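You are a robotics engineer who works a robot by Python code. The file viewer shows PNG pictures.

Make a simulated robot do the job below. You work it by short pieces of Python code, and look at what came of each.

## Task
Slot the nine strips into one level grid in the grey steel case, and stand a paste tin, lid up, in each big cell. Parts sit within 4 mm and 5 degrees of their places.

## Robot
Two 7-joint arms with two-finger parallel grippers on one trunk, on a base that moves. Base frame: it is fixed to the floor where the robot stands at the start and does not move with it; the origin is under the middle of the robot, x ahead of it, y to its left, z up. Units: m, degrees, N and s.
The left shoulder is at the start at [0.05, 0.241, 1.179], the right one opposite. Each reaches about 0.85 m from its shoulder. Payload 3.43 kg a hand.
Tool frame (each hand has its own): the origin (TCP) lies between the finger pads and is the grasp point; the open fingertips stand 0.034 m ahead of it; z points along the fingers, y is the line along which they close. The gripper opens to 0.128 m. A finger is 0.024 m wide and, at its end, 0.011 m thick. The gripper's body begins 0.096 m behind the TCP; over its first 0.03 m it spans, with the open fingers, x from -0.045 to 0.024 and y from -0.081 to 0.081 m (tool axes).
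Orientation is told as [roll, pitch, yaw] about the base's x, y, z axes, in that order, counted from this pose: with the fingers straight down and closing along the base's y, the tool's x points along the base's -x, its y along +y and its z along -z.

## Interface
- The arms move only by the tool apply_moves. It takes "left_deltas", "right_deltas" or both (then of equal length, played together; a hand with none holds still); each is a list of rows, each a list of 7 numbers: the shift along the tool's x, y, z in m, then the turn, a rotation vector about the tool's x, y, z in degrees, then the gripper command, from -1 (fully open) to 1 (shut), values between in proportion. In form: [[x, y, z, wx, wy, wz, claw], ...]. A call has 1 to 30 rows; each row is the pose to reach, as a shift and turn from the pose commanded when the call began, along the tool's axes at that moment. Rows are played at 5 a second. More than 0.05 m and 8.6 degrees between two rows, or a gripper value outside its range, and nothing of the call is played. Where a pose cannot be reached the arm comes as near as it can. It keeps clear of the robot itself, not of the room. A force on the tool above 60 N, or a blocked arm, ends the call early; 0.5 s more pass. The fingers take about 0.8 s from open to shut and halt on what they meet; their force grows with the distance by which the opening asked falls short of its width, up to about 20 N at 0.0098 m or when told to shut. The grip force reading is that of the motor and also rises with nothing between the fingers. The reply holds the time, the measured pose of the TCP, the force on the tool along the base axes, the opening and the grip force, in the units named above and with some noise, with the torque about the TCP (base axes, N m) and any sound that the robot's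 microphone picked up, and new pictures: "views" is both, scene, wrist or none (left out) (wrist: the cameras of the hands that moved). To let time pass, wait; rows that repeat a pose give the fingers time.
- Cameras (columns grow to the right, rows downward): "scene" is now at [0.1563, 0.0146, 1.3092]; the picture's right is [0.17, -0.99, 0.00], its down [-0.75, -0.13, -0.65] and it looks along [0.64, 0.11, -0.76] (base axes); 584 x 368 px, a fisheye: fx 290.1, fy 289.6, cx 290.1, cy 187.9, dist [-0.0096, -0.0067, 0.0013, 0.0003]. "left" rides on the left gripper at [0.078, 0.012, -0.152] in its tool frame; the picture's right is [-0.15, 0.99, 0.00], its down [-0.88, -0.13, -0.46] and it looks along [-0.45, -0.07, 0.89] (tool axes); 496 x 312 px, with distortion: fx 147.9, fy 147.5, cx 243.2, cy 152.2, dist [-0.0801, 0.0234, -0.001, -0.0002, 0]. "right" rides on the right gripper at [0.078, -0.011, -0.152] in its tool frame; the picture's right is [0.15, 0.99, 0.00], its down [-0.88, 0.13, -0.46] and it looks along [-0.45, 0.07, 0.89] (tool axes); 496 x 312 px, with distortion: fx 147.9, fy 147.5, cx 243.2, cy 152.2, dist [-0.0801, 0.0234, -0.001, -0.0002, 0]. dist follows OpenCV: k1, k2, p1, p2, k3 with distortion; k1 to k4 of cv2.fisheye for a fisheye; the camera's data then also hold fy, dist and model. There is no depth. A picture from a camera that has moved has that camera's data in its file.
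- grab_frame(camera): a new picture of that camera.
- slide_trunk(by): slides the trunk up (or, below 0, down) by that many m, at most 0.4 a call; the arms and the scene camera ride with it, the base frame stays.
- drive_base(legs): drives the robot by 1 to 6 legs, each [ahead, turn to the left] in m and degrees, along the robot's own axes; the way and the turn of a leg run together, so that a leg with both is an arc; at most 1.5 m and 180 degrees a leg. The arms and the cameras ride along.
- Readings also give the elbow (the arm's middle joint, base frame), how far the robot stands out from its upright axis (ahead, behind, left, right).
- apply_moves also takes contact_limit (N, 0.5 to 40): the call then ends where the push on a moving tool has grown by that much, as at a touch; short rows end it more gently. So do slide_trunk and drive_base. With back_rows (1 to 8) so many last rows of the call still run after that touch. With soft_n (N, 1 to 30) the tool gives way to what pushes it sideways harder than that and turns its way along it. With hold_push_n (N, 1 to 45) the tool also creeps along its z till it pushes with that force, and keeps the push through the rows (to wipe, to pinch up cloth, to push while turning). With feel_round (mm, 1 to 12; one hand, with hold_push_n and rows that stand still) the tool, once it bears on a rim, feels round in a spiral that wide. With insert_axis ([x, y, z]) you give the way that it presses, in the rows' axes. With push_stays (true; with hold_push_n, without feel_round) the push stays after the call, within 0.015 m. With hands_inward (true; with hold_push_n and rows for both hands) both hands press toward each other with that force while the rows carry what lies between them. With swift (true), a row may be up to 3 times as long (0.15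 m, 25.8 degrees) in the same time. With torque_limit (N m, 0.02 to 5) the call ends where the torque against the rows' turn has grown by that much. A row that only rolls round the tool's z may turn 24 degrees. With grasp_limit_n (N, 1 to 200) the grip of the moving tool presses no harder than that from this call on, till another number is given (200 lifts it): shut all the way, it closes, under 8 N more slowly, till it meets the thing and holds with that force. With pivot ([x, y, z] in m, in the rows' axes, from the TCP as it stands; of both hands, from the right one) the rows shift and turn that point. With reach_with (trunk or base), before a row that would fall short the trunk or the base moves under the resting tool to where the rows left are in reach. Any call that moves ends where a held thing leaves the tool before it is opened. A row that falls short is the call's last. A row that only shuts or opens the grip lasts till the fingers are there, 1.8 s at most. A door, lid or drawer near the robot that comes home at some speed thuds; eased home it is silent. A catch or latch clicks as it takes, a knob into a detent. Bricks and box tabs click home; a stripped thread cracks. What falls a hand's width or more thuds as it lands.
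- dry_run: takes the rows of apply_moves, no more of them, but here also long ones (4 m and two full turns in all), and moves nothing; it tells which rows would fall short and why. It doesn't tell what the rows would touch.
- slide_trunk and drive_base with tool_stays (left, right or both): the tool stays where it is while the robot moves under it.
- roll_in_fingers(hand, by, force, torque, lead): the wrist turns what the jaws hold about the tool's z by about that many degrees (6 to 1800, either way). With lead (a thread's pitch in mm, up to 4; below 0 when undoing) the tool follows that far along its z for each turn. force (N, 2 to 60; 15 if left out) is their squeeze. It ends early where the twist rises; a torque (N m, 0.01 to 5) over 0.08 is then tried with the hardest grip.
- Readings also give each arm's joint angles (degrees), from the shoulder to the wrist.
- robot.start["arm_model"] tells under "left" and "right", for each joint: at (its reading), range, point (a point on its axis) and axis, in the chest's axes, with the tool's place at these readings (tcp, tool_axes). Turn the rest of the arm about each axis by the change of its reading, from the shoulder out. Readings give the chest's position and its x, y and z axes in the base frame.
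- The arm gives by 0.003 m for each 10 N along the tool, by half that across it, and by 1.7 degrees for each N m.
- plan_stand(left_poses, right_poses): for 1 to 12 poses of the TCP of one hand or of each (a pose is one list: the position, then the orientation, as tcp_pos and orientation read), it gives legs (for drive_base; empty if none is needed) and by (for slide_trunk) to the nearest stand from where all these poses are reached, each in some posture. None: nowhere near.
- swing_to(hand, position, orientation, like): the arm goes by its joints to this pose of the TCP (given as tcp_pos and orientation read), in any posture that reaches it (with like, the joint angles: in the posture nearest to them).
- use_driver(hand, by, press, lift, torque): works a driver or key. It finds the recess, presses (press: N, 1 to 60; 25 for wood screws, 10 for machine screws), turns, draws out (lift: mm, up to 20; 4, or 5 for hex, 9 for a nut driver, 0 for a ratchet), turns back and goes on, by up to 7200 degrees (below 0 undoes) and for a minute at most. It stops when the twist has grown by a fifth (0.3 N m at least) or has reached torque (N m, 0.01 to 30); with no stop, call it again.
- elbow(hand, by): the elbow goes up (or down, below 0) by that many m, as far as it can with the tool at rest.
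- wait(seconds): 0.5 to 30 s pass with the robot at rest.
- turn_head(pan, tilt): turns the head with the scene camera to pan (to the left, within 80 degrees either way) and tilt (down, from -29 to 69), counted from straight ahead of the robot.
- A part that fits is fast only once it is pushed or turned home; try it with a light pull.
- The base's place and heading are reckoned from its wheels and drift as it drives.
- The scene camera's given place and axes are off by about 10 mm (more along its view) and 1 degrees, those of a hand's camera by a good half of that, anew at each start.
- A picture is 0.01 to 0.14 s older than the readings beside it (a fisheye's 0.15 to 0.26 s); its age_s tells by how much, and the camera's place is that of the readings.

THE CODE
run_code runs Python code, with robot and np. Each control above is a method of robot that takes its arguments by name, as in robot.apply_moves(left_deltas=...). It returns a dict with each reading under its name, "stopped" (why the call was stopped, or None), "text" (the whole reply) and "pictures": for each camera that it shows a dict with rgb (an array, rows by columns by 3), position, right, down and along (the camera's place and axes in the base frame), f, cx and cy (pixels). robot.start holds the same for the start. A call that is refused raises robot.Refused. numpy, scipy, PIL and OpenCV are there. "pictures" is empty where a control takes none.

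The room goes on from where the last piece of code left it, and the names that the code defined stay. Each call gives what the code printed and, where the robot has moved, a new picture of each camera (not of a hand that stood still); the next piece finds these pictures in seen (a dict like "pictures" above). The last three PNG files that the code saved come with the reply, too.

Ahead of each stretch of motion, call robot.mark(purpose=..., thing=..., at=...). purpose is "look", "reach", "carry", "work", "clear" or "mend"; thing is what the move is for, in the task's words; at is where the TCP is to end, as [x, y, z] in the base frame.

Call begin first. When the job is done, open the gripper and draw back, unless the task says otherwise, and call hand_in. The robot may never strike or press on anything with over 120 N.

Request:
begin()

```text
The code runs in /workdir/runs/start0.
time: 0.0
left_tcp_pos: [0.3276, 0.1791, 1.1895]
left_orientation: [0.0, 0.1, 0.0]
left_force: [0.7, 0.6, -0.1]
left_wrist_torque: [0.0, 0.02, 0.01]
left_gripper_width: 0.1282
left_grip_force: 0.0
left_joint angles: [132.3, 45.1, -90.9, 111.6, 129.5, -104.9, 71.7]
left_elbow: [0.2219, 0.4445, 1.336]
right_tcp_pos: [0.3634, -0.0833, 1.1495]
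right_orientation: [0.1, -0.1, 0.1]
right_force: [-0.6, -0.5, 0.0]
right_wrist_torque: [0.0, -0.01, 0.02]
right_gripper_width: 0.1278
right_grip_force: 0.0
right_joint angles: [103.7, 24.4, -66.2, 104.1, -69.0, 114.4, -93.0]
right_elbow: [0.3316, -0.3495, 1.2538]
trunk travel left (down, up): [-0.35, 0.051]
robot x, y, heading: [-0.0016, -0.0002, -0.2]
stands out: [0.408, 0.28, 0.505, 0.417]
chest position: [-0.0005, -0.0006, 1.1792]
chest axes: [[1.0, 0.0, 0.0], [0.0, 1.0, 0.0], [0.0, 0.0, 1.0]]
head pan, tilt: [9.6, 49.2]
at 0 s; pictures: scene, right, left
```

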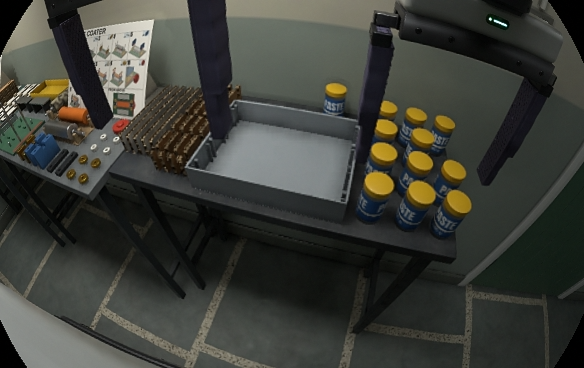

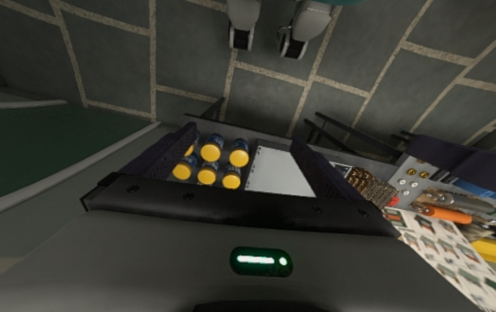

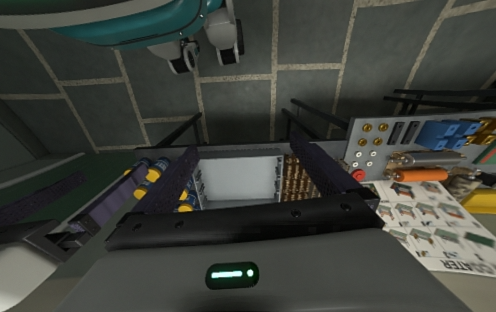

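```python
import cv2, json, os
from PIL import Image
print(os.getcwd())
print(robot.start.keys())
for k,v in robot.start.items():
    if k not in('pictures','text'): print(k, v)
for k,p in robot.start['pictures'].items():
    print(k,{a:b for a,b in p.items() if a!='rgb'})
def up(p,name,box=None,s=3):
    im=p['rgb'] if isinstance(p,dict) else p
    if box is not None:
        x0,y0,x1,y1=box
        im=im[y0:y1,x0:x1]
    im=cv2.resize(im,None,fx=s,fy=s,interpolation=cv2.INTER_CUBIC)
    Image.fromarray(im).save(name)
up(robot.start['pictures']['scene'],'a.png',(100,60,490,260),4)
```

```text
/workdir/runs/start0
dict_keys(['stopped', 'text', 'time', 'left_tcp_pos', 'left_orientation', 'left_force', 'left_wrist_torque', 'left_gripper_width', 'left_grip_force', 'left_joint angles', 'left_elbow', 'right_tcp_pos', 'right_orientation', 'right_force', 'right_wrist_torque', 'right_gripper_width', 'right_grip_force', 'right_joint angles', 'right_elbow', 'trunk travel left (down, up)', 'robot x, y, heading', 'stands out', 'chest position', 'chest axes', 'head pan, tilt', 'pictures', 'arm_model'])
stopped None
time 0.0
left_tcp_pos [0.3276, 0.1791, 1.1895]
left_orientation [0.0, 0.1, 0.0]
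left_force [0.7, 0.6, -0.1]
left_wrist_torque [0.0, 0.02, 0.01]
left_gripper_width 0.1282
left_grip_force 0.0
left_joint angles [132.3, 45.1, -90.9, 111.6, 129.5, -104.9, 71.7]
left_elbow [0.2219, 0.4445, 1.336]
right_tcp_pos [0.3634, -0.0833, 1.1495]
right_orientation [0.1, -0.1, 0.1]
right_force [-0.6, -0.5, 0.0]
right_wrist_torque [0.0, -0.01, 0.02]
right_gripper_width 0.1278
right_grip_force 0.0
right_joint angles [103.7, 24.4, -66.2, 104.1, -69.0, 114.4, -93.0]
right_elbow [0.3316, -0.3495, 1.2538]
trunk travel left (down, up) [-0.35, 0.051]
robot x, y, heading [-0.0016, -0.0002, -0.2]
stands out [0.408, 0.28, 0.505, 0.417]
chest position [-0.0005, -0.0006, 1.1792]
chest axes [[1.0, 0.0, 0.0], [0.0, 1.0, 0.0], [0.0, 0.0, 1.0]]
head pan, tilt [9.6, 49.2]
arm_model {'left': {'at': [132.32, 45.1, -90.88, 111.61, 129.49, -104.86, 71.66], 'range': [[-66.0, 170.0], [-23.0, 147.0], [-147.0, 147.0], [2.0, 144.0], [-164.0, 164.0], [-115.0, 115.0], [-172.0, 172.0]], 'point': [[0.05, 0.1768, 0.0], [0.05, 0.2412, 0.0], [0.0985, 0.307, 0.0442], [0.2225, 0.4466, 0.1566], [0.2653, 0.3666, 0.1936], [0.3274, 0.1795, 0.2462], [0.3274, 0.1794, 0.1912]], 'axis': [[0.0, -1.0, 0.0], [-0.6732, 0.0, 0.7394], [-0.522, -0.7083, -0.4752], [0.6651, 0.0108, -0.7467], [-0.3043, 0.917, -0.2578], [-0.9492, -0.3145, 0.0016], [0.0011, 0.0019, 1.0]], 'slides': [False, False, False, False, False, False, False], 'tcp': [0.3272, 0.179, 0.0102], 'tool_axes': [[-1.0, 0.0, 0.0011], [0.0, 1.0, -0.0019], [-0.0011, -0.0019, -1.0]]}, 'right': {'at': [103.68, 24.38, -66.18, 104.05, -69.04, 114.44, -93.04], 'range': [[-66.0, 170.0], [-23.0, 147.0], [-147.0, 147.0], [2.0, 144.0], [-164.0, 164.0], [-115.0, 115.0], [-172.0, 172.0]], 'point': [[0.05, -0.1767, 0.0], [0.05, -0.2411, 0.0], [0.1323, -0.2795, 0.02], [0.3298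, -0.3524, 0.0764], [0.3529, -0.2692, 0.1228], [0.3627, -0.0838, 0.2074], [0.3628, -0.0838, 0.1524]], 'axis': [[0.0, -1.0, 0.0], [0.2366, 0.0, -0.9716], [0.885, -0.4128, 0.2155], [-0.3784, -0.3679, 0.8494], [0.0483, 0.9085, 0.415], [-0.9986, 0.0533, -0.0005], [0.0006, 0.0014, -1.0]], 'slides': [False, False, False, False, False, False, False], 'tcp': [0.3629, -0.0835, -0.0286], 'tool_axes': [[-1.0, 0.0003, -0.0006], [0.0003, 1.0, 0.0014], [0.0006, 0.0014, -1.0]]}}
scene {'position': array([0.1563, 0.0146, 1.3092]), 'right': array([ 0.167, -0.986,  0.   ]), 'down': array([-0.7467, -0.1265, -0.653 ]), 'along': array([ 0.6438,  0.1091, -0.7574]), 'f': 290.1, 'cx': 290.1, 'cy': 187.9, 'fy': 289.6, 'dist': array([-0.0096, -0.0067,  0.0013,  0.0003]), 'model': 'fisheye', 'age_s': 0.219}
right {'position': array([ 0.2851, -0.0945,  1.302 ]), 'right': array([-0.1468,  0.9892,  0.0027]), 'down': array([0.8807, 0.1294, 0.4557]), 'along': array([ 0.4504,  0.0693, -0.8902]), 'f': 147.9, 'cx': 243.2, 'cy': 152.2, 'fy': 147.5, 'dist': array([-0.0801,  0.0234, -0.001 , -0.0002,  0.    ]), 'model': 'radial', 'age_s': 0.109}
left {'position': array([0.2504, 0.1905, 1.3409]), 'right': array([ 1.465e-01,  9.892e-01, -7.000e-04]), 'down': array([ 0.8811, -0.1301,  0.4547]), 'along': array([ 0.4497, -0.0673, -0.8907]), 'f': 147.9, 'cx': 243.2, 'cy': 152.2, 'fy': 147.5, 'dist': array([-0.0801,  0.0234, -0.001 , -0.0002,  0.    ]), 'model': 'radial', 'age_s': 0.1}
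at 0 s; pictures: a.png
```

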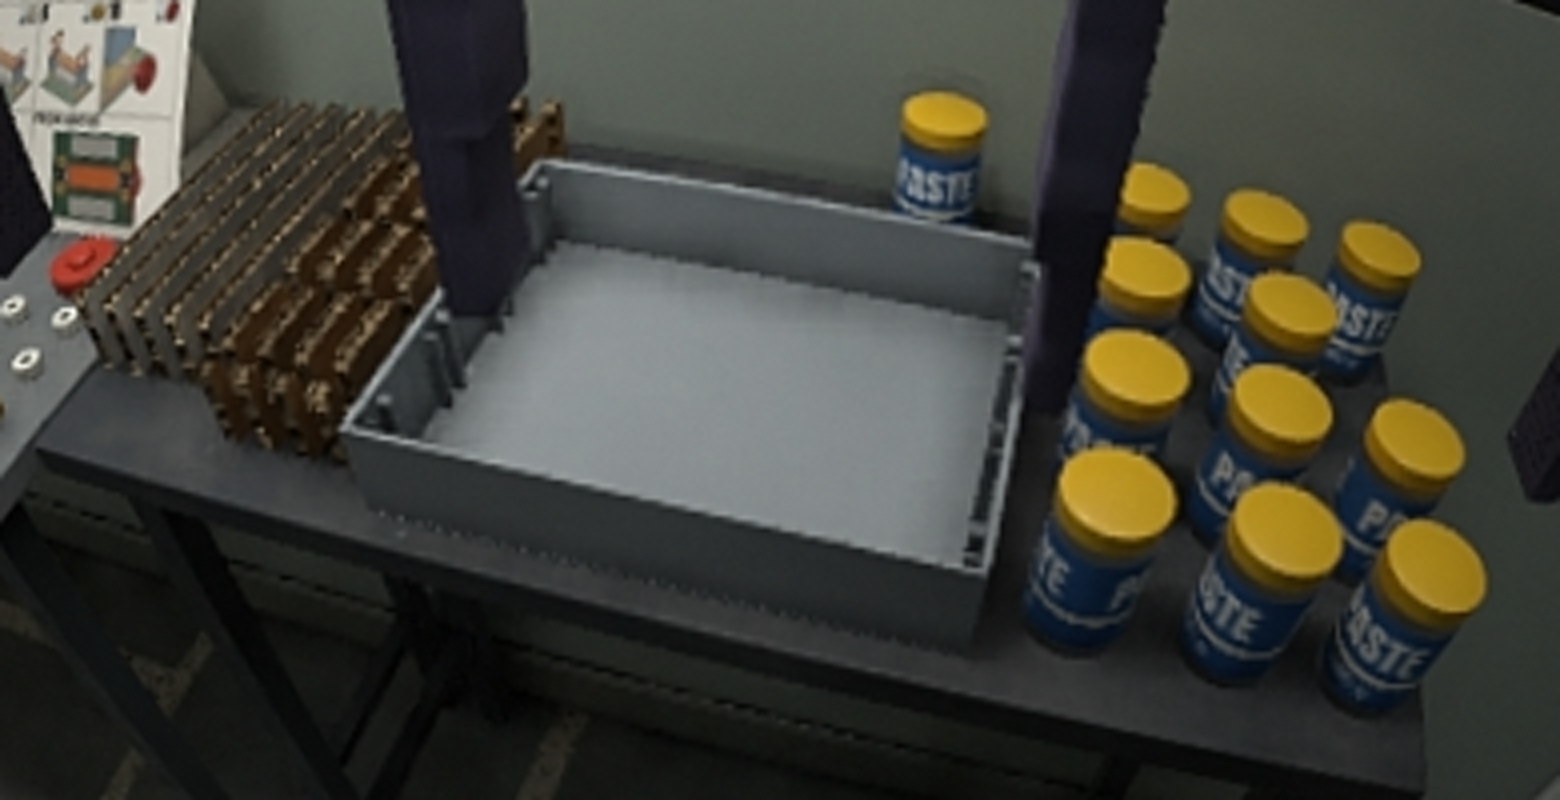

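```python
from scipy.spatial.transform import Rotation as Rot
from scipy.optimize import least_squares
def camR(p): return np.array([p['right'],p['down'],p['along']],float)
def proj(p,X):
    X=np.atleast_2d(np.array(X,float)); c=(X-p['position'])@camR(p).T
    d=p['dist']
    if p['model']=='fisheye':
        r=np.hypot(c[:,0],c[:,1]); th=np.arctan2(r,c[:,2])
        td=th*(1+d[0]*th**2+d[1]*th**4+d[2]*th**6+d[3]*th**8)
        s=td/np.maximum(r,1e-12); x=c[:,0]*s;y=c[:,1]*s
    else:
        a=c[:,0]/c[:,2];b=c[:,1]/c[:,2];r2=a*a+b*b
        k=1+d[0]*r2+d[1]*r2**2+d[4]*r2**3
        x=a*k+2*d[2]*a*b+d[3]*(r2+2*a*a); y=b*k+d[2]*(r2+2*b*b)+2*d[3]*a*b
    return np.stack([p['f']*x+p['cx'],p['fy']*y+p['cy']],1)
def ray(p,uv):
    uv=np.atleast_2d(np.array(uv,float))
    x=(uv[:,0]-p['cx'])/p['f'];y=(uv[:,1]-p['cy'])/p['fy'];d=p['dist']
    if p['model']=='fisheye':
        td=np.hypot(x,y);th=td.copy()
        for i in range(20):
            th=td/(1+d[0]*th**2+d[1]*th**4+d[2]*th**6+d[3]*th**8)
        s=np.sin(th)/np.maximum(td,1e-12); c=np.stack([x*s,y*s,np.cos(th)],1)
    else:
        a=x.copy();b=y.copy()
        for i in range(50):
            r2=a*a+b*b;k=1+d[0]*r2+d[1]*r2**2+d[4]*r2**3
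            a,b=(x-2*d[2]*a*b-d[3]*(r2+2*a*a))/k,(y-d[2]*(r2+2*b*b)-2*d[3]*a*b)/k
        c=np.stack([a,b,np.ones_like(a)],1);c/=np.linalg.norm(c,axis=1)[:,None]
    return c@camR(p)
def onz(p,uv,z):
    r=ray(p,uv);t=(z-p['position'][2])/r[:,2];return p['position']+r*t[:,None]
def tri(*obs):
    A=np.zeros((3,3));b=np.zeros(3)
    for p,uv in obs:
        r=ray(p,uv)[0];M=np.eye(3)-np.outer(r,r);A+=M;b+=M@p['position']
    X=np.linalg.solve(A,b)
    return X,[np.round(proj(p,X)[0]-uv,1) for p,uv in obs]
def grab(cam,n=6):
    ims=[]
    for i in range(n):
        r=robot.grab_frame(camera=cam);p=r['pictures'][cam];ims.append(p['rgb'].astype(float))
    p=dict(p);p['rgb']=np.clip(np.mean(ims,0)+.5,0,255).astype(np.uint8);return p
def view(p,name,box=None,s=4,gam=1.0,grid=True,pts=None,lines=None):
    im=p['rgb'];H,W=im.shape[:2]
    x0,y0,x1,y1=box if box else (0,0,W,H)
    im=(255*(im[y0:y1,x0:x1]/255.)**gam).astype(np.uint8)
    im=cv2.resize(im,None,fx=s,fy=s,interpolation=cv2.INTER_CUBIC).copy()
    T=lambda u,v:(int(round((u-x0+.5)*s-.5)),int(round((v-y0+.5)*s-.5)))
    if grid:
        st=10 if s>=5 else 20
        for u in range((x0//st+1)*st,x1,st):
            a=T(u,y0)[0];cv2.line(im,(a,0),(a,8),(255,255,0),1);cv2.putText(im,str(u),(a-12,20),0,.4,(255,255,0),1)
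        for v in range((y0//st+1)*st,y1,st):
            a=T(x0,v)[1];cv2.line(im,(0,a),(8,a),(255,255,0),1);cv2.putText(im,str(v),(10,a+4),0,.4,(255,255,0),1)
    if pts is not None:
        for u,v in proj(p,pts): cv2.circle(im,T(u,v),3,(255,0,0),1)
    if lines is not None:
        for L in lines:
            a,b=np.array(L[0]),np.array(L[1]);col=L[2] if len(L)>2 else (0,255,0)
            q=proj(p,a+np.linspace(0,1,12)[:,None]*(b-a))
            for i in range(11): cv2.line(im,T(*q[i]),T(*q[i+1]),col,1,cv2.LINE_AA)
    Image.fromarray(im).save(name)
S0=grab('scene');L0=grab('left');R0=grab('right')
view(S0,'a.png',(110,70,260,190),10,0.7)
view(L0,'b.png',(130,130,350,230),7,0.7)
view(R0,'c.png',(150,110,410,220),6,0.7)
```

```text
at 0 s; pictures: a.png, b.png, c.png
```

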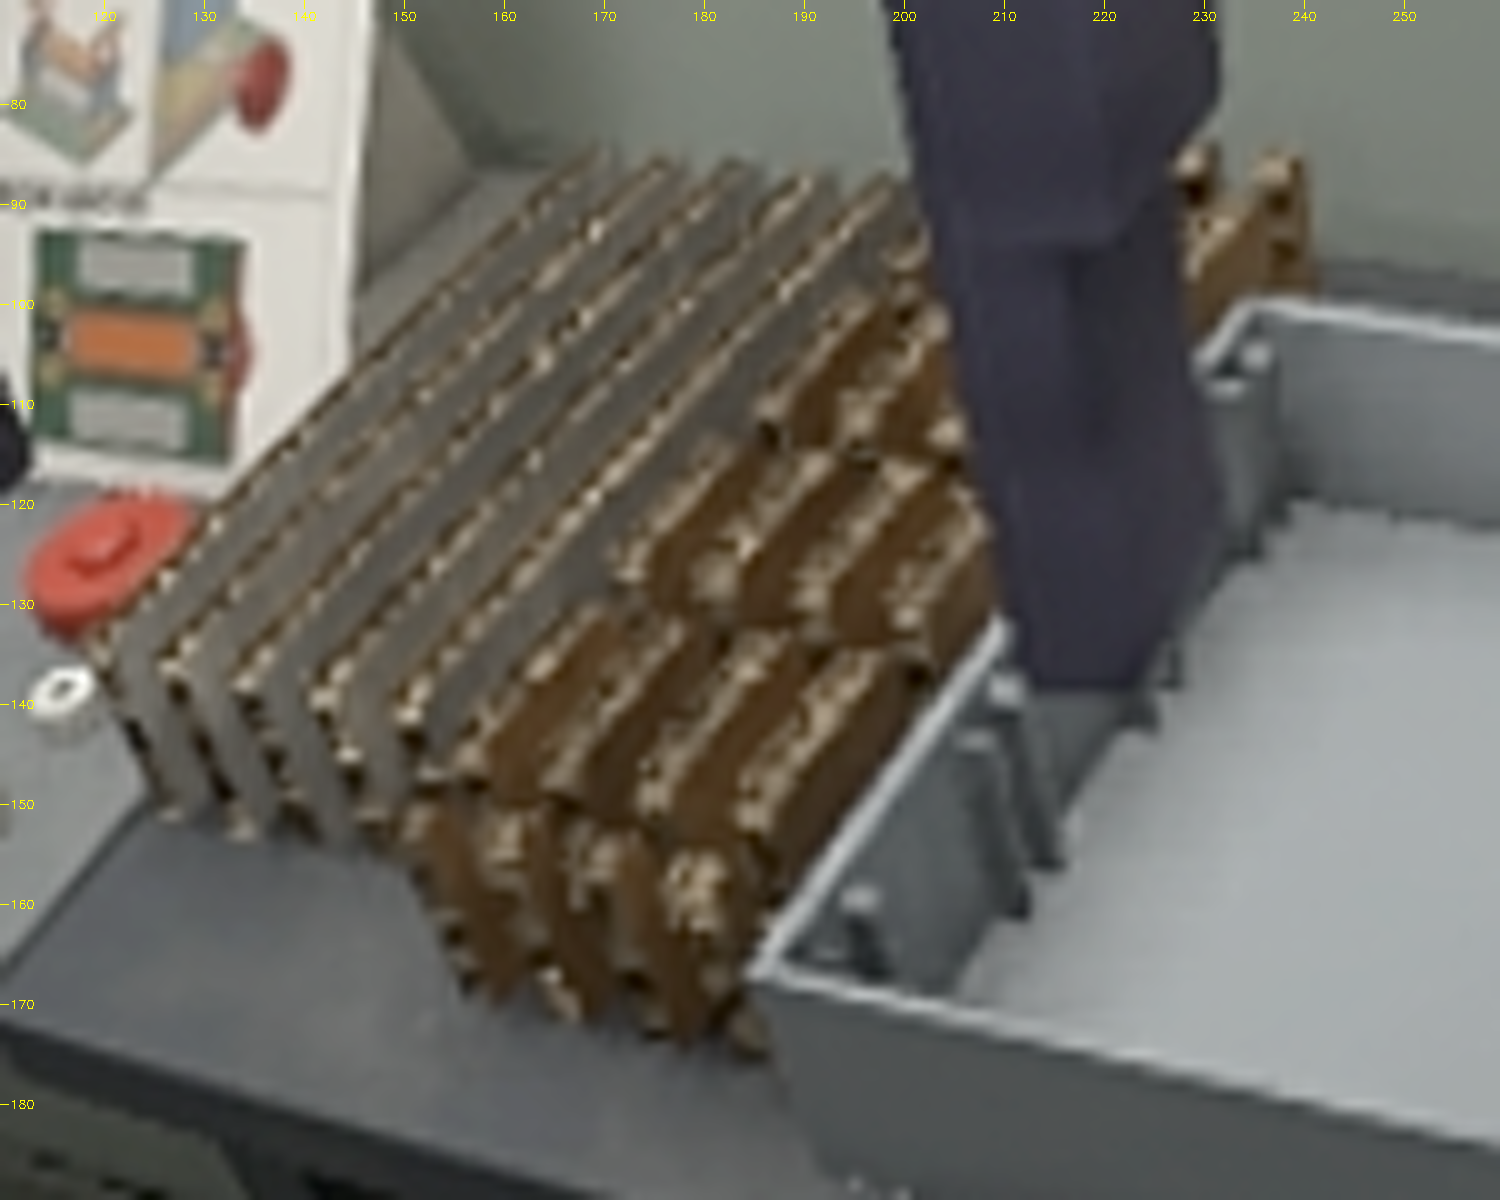

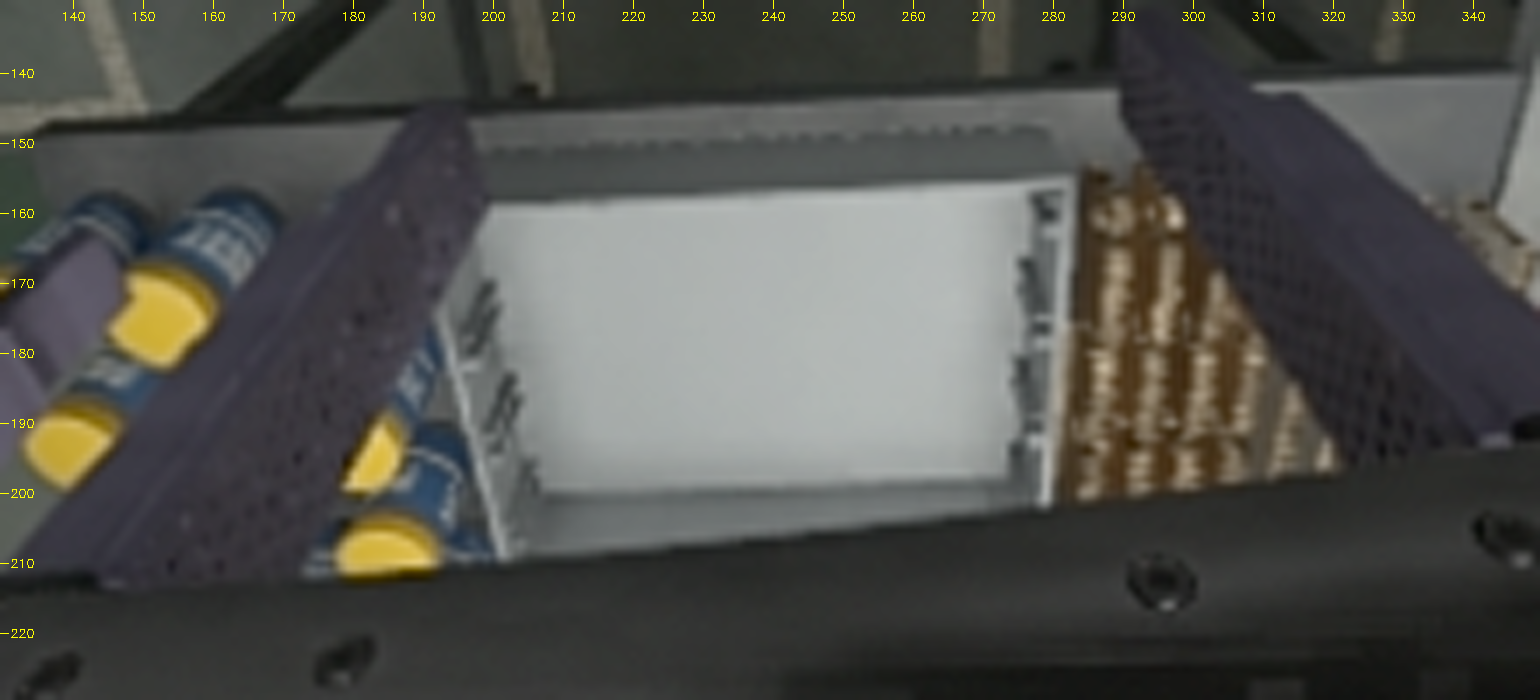

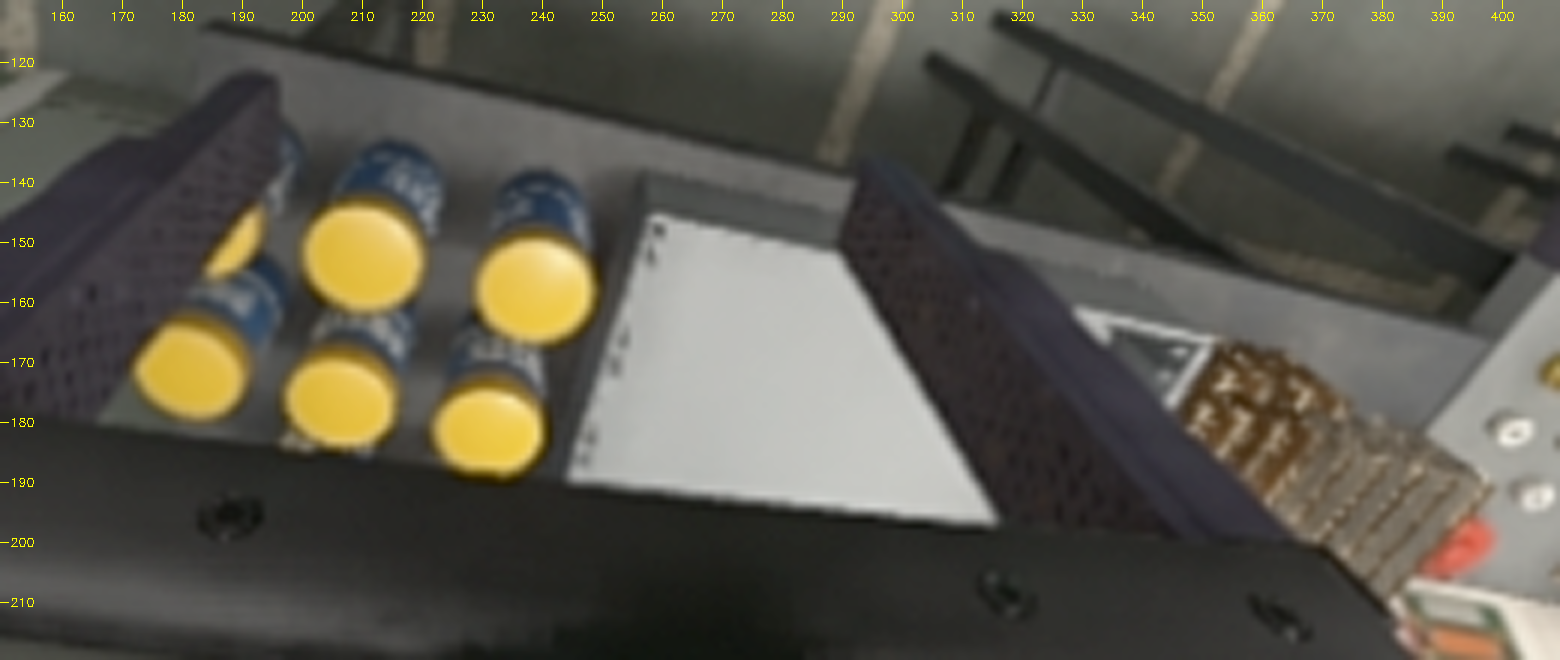

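```python
view(S0,'a.png',(300,70,490,250),8,0.7)
print(tri((S0,(186,166.5)),(L0,(283,155)),(R0,(352,166))))
print(tri((S0,(346.5,201.5)),(R0,(257.5,145))))
print('tin',tri((S0,(379,183.5)),(R0,(238.8,158))))
print('tin',tri((S0,(421.5,192)),(R0,(210.2,152.5))))
print('tin',tri((S0,(384,152)),(R0,(231,182))))
print('tin',tri((S0,(420,161)),(R0,(206.5,176.5))))
print('tin',tri((S0,(454,170)),(R0,(181.5,171.5))))
print('case bottom',tri((S0,(343,222)),(R0,(257,138.5))))
print('case bottom',tri((S0,(193,189)),(L0,(278.5,148))))
```

```text
(array([0.47984183, 0.27434159, 0.93821774]), [array([-3.6,  4.3]), array([-2.1, -0.2]), array([0.1, 3.4])])
(array([ 0.43816193, -0.03000216,  0.9564805 ]), [array([2.2, 2.8]), array([1.4, 1.7])])
tin (array([ 0.46952274, -0.07622198,  0.97655641]), [array([0.8, 1.1]), array([0.5, 0.7])])
tin (array([ 0.46418036, -0.14878374,  0.97638026]), [array([0.8, 0.9]), array([0.5, 0.6])])
tin (array([ 0.54692457, -0.08815904,  0.97791319]), [array([0.4, 0.7]), array([0.2, 0.4])])
tin (array([ 0.53882815, -0.15621175,  0.97688826]), [array([0.4, 0.6]), array([0.2, 0.4])])
tin (array([ 0.53376412, -0.22577075,  0.97417745]), [array([-0. ,  0.1]), array([-0.,  0.])])
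case bottom (array([ 0.4376596 , -0.02946633,  0.90509884]), [array([0.6, 0.9]), array([0.4, 0.5])])
case bottom (array([0.49715244, 0.28176921, 0.86089512]), [array([-0.7,  1. ]), array([-0.2,  0.7])])
at 0 s; pictures: a.png
```

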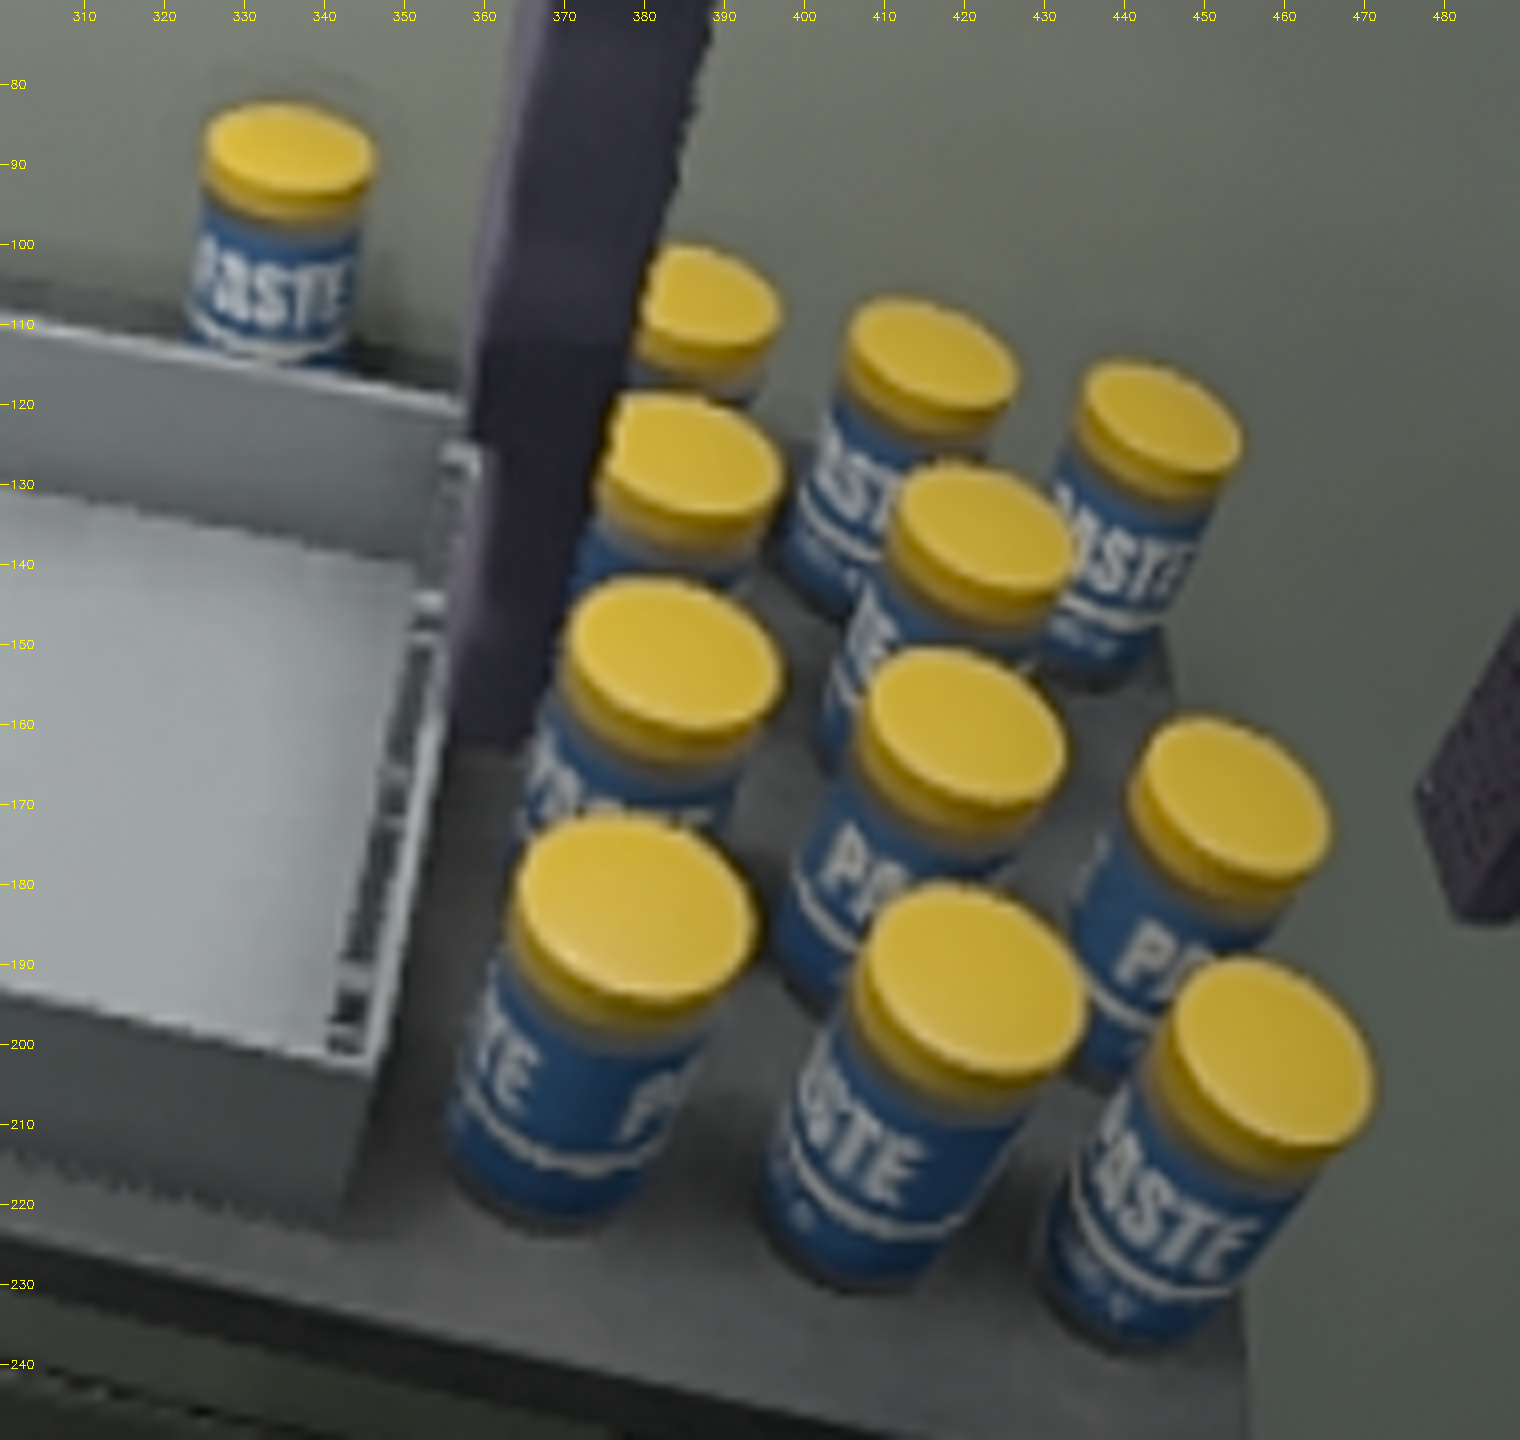

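```python
np.set_printoptions(precision=4,suppress=True,linewidth=150)
for z in (0.94,0.95):
    print(z);print(onz(S0,[(186,166.5),(234.5,100.5),(359.5,120.5),(346.5,202)],z))
    print(onz(L0,[(283,155),(201,209)],z),onz(R0,[(257.5,145),(352,166)],z))
print('brown tops near/far');print(onz(S0,[(179,158),(169,155),(160,153),(152,150),(237.5,86.5),(229,85.5)],0.945))
print('grey tops near/far');print(onz(S0,[(150.5,141),(141.5,139.5),(134,138),(127,136),(119.5,135),(198,88),(190,87.5),(183,86),(176,86),(169,85)],0.945))
print('table');print(onz(S0,[(110,172),(456,258),(445,140),(157,86)],0.885))
view(S0,'a.png',(170,85,370,235),7,0.7)
view(S0,'b.png',(30,0,270,160),6,0.5)
view(S0,'c.png',(340,0,584,200),6,0.5)
```

```text
0.94
[[ 0.49    0.2706  0.94  ]
 [ 0.7231  0.2469  0.94  ]
 [ 0.6899 -0.0505  0.94  ]
 [ 0.4555 -0.0282  0.94  ]]
[[ 0.4805  0.2805  0.94  ]
 [ 0.6744 -0.038   0.94  ]] [[ 0.4411 -0.0315  0.94  ]
 [ 0.4672  0.2661  0.94  ]]
0.95
[[ 0.481   0.2636  0.95  ]
 [ 0.7077  0.2406  0.95  ]
 [ 0.6754 -0.0487  0.95  ]
 [ 0.4474 -0.027   0.95  ]]
[[ 0.4747  0.2782  0.95  ]
 [ 0.6638 -0.0323  0.95  ]] [[ 0.4368 -0.0333  0.95  ]
 [ 0.4622  0.2561  0.95  ]]
brown tops near/far
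[[0.5054 0.2919 0.945 ]
 [0.5108 0.318  0.945 ]
 [0.5139 0.3417 0.945 ]
 [0.5204 0.3659 0.945 ]
 [0.7836 0.2582 0.945 ]
 [0.7872 0.283  0.945 ]]
grey tops near/far
[[0.5474 0.3858 0.945 ]
 [0.5501 0.4129 0.945 ]
 [0.5534 0.4372 0.945 ]
 [0.5587 0.4626 0.945 ]
 [0.5607 0.4885 0.945 ]
 [0.7703 0.3661 0.945 ]
 [0.7726 0.3917 0.945 ]
 [0.7808 0.418  0.945 ]
 [0.7811 0.441  0.945 ]
 [0.7874 0.468  0.945 ]]
table
[[ 0.4947  0.505   0.885 ]
 [ 0.4021 -0.247   0.885 ]
 [ 0.7452 -0.2917  0.885 ]
 [ 0.8863  0.5891  0.885 ]]
at 0 s; pictures: a.png, b.png, c.png
```

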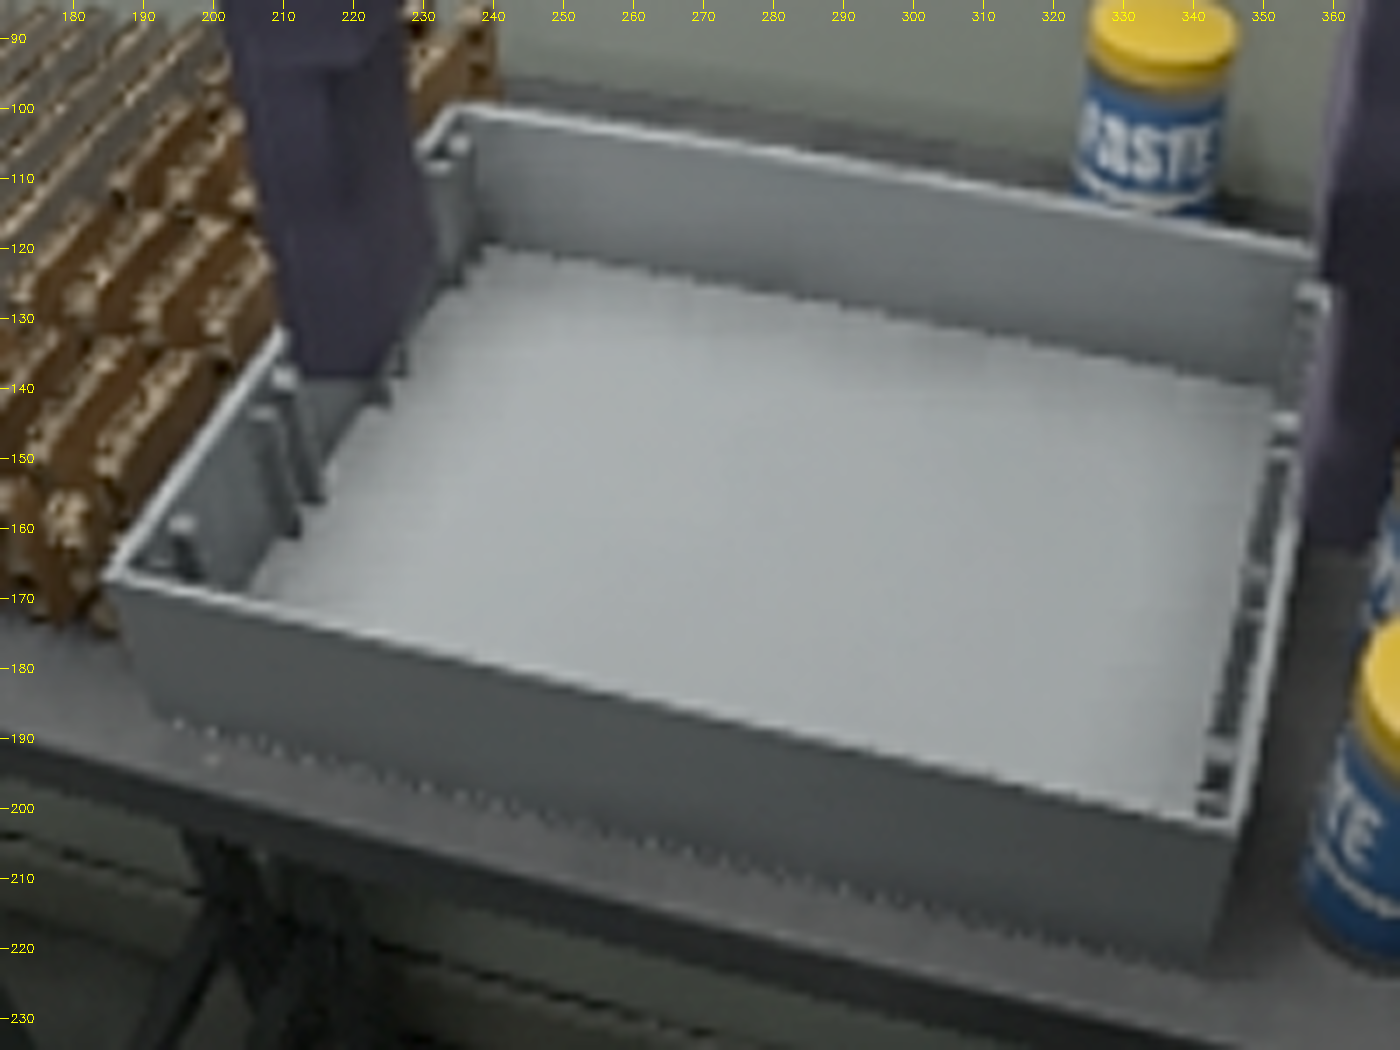

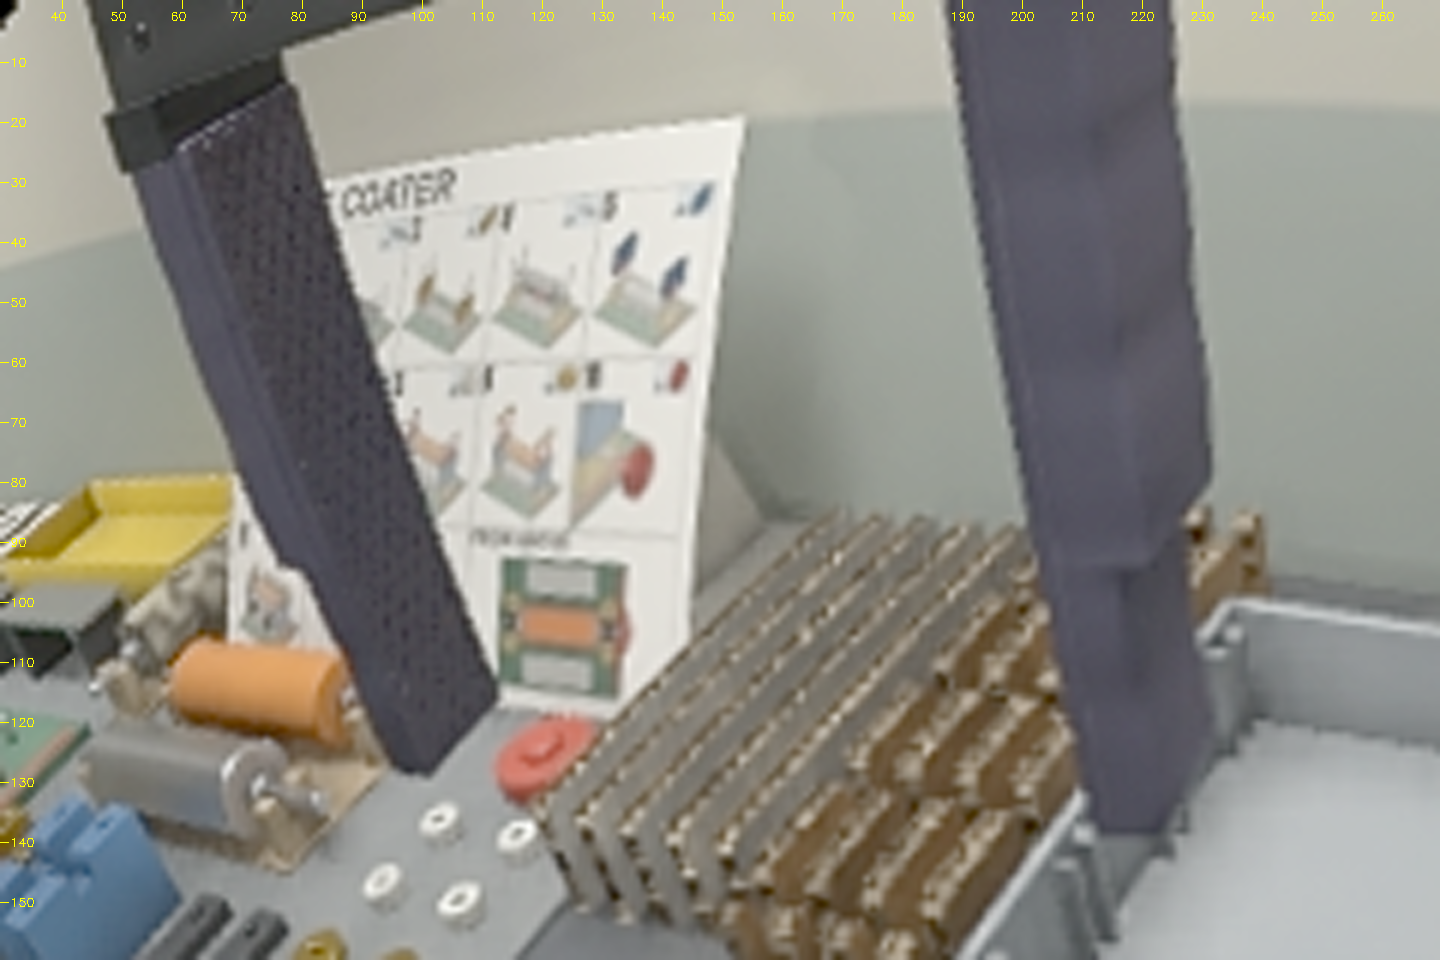

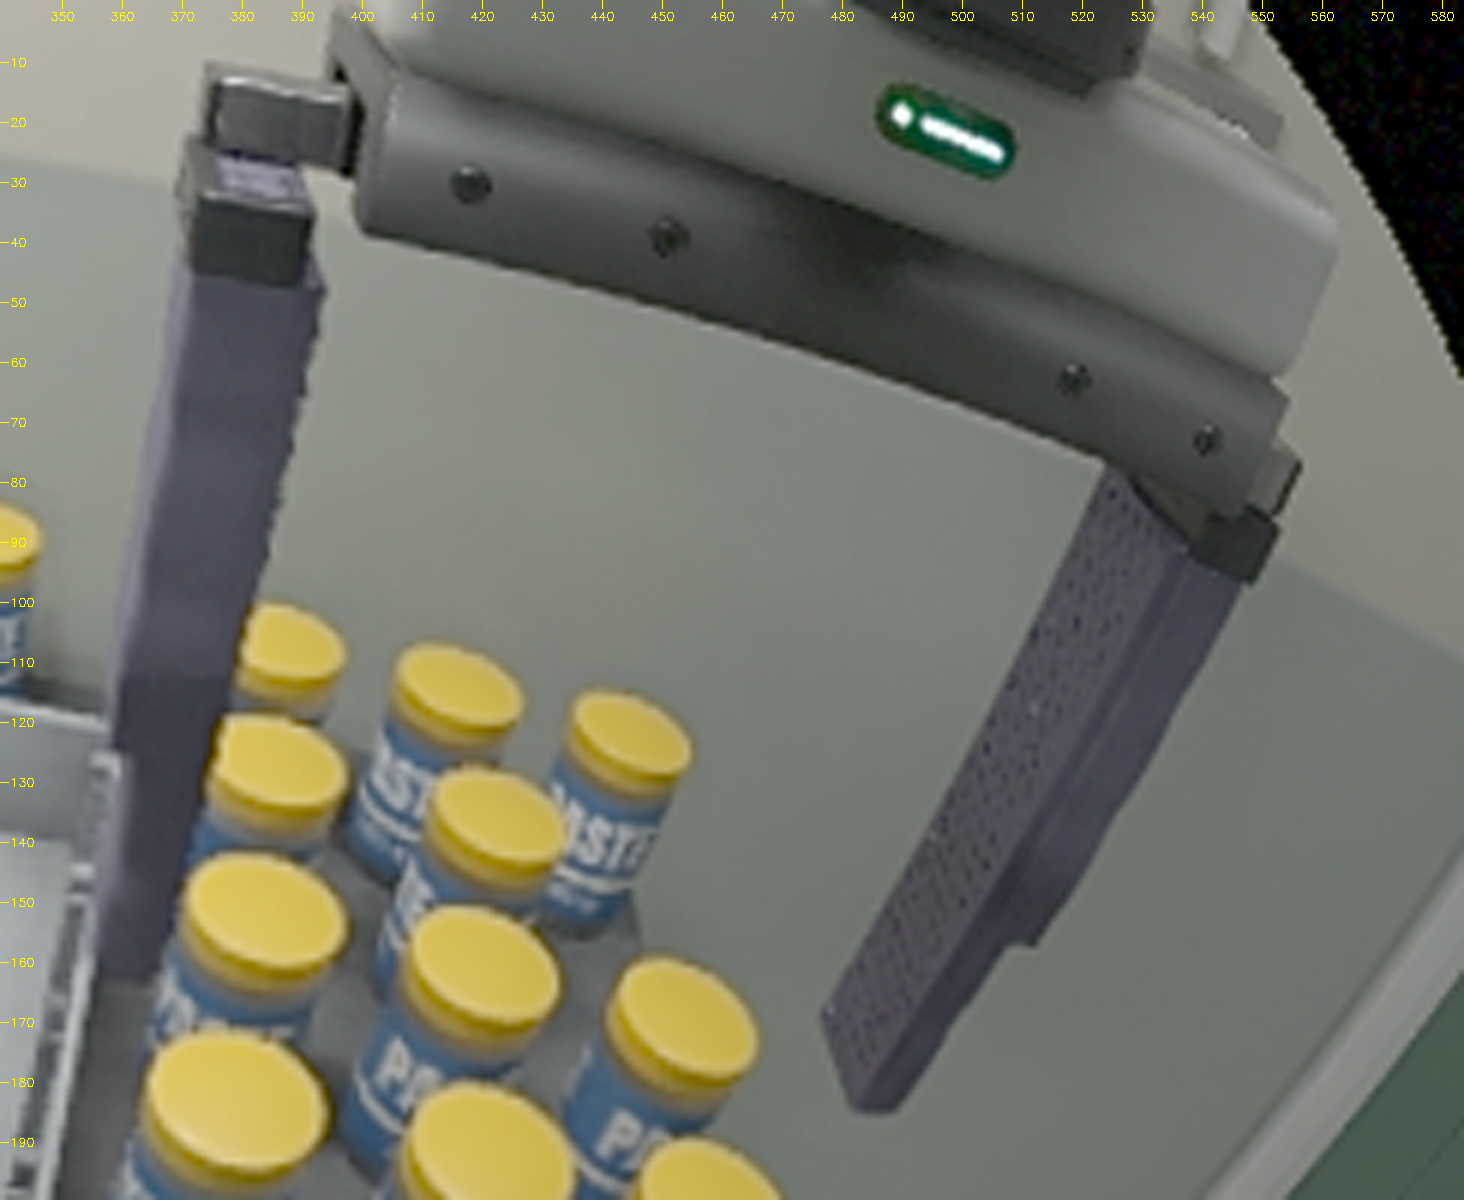

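```python
AM=robot.start['arm_model']
R_DOWN=np.diag([-1.,1,-1])
def ori2R(o): return Rot.from_euler('xyz',o,degrees=True).as_matrix()@R_DOWN
def R2ori(R): return Rot.from_matrix(R@R_DOWN.T).as_euler('xyz',degrees=True)
def fk(h,q,full=False):
    m=AM[h];R=np.eye(3);t=np.zeros(3);P=[]
    for i in range(7):
        a=np.array(m['axis'][i]);a=a/np.linalg.norm(a);p=np.array(m['point'][i])
        P.append(R@p+t)
        Ri=Rot.from_rotvec(a*np.radians(q[i]-m['at'][i])).as_matrix()
        t=R@(p-Ri@p)+t;R=R@Ri
    X=R@np.array(m['tcp'])+t;T=R@np.array(m['tool_axes']).T
    return (X,T,np.array(P)) if full else (X,T)
def ik(h,X,R,q0,w=1e-4):
    lo,hi=np.array(AM[h]['range']).T
    f=lambda q:np.r_[fk(h,q)[0]-X,0.3*Rot.from_matrix(fk(h,q)[1]@R.T).as_rotvec(),w*0.1*(q-q0)]
    s=least_squares(f,np.clip(q0,lo+1,hi-1),bounds=(lo,hi));return s.x,np.linalg.norm(s.fun[:6])
P=np.array(AM['left']['point']);print(np.linalg.norm(P[3]-P[1]),np.linalg.norm(P[5]-P[3]),np.linalg.norm(P[5]-AM['left']['tcp']))
LP=[[0.645,0.275,0.96,0,0,-6],[0.675,0.48,0.96,0,0,-6],[0.675,0.48,1.05,0,0,-6],[0.69,0.1,0.96,0,0,-96],[0.69,0.1,1.04,0,0,-96],[0.48,0.12,0.96,0,0,-96],[0.57,-0.02,0.96,0,0,-6],[0.57,-0.02,1.05,0,0,-6]]
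RP=[[0.75,0.0,0.98,0,0,-6],[0.75,0.0,1.09,0,0,-6],[0.68,-0.25,0.98,0,0,-6],[0.46,-0.08,0.98,0,0,-6],[0.67,0.21,0.98,0,0,-6],[0.67,0.21,1.07,0,0,-6],[0.52,0.22,0.98,0,0,-6]]
print(robot.plan_stand(left_poses=LP,right_poses=RP))
LP2=[p[:5]+[84 if p[5]==-96 else p[5]] for p in LP]
print(robot.plan_stand(left_poses=LP2,right_poses=RP))
print(onz(L0,[(178,72),(228,64),(130,48)],0.0), onz(L0,[(130,48),(190,20)],0.25))
view(L0,'a.png',(30,0,400,160),4,0.6)
```

```text
0.31059454277240606 0.30062365176412853 0.23600061440597989
{'stopped': None, 'text': 'legs: None\nby: None', 'legs': None, 'by': None, 'pictures': {}}
{'stopped': None, 'text': 'legs: None\nby: None', 'legs': None, 'by': None, 'pictures': {}}
[[ 0.1185 -0.3308  0.    ]
 [ 0.1283  0.0853  0.    ]
 [-0.1106 -0.6541  0.    ]] [[-0.0433 -0.4966  0.25  ]
 [-0.1142 -0.0742  0.25  ]]
at 0 s; pictures: scene, a.png
```

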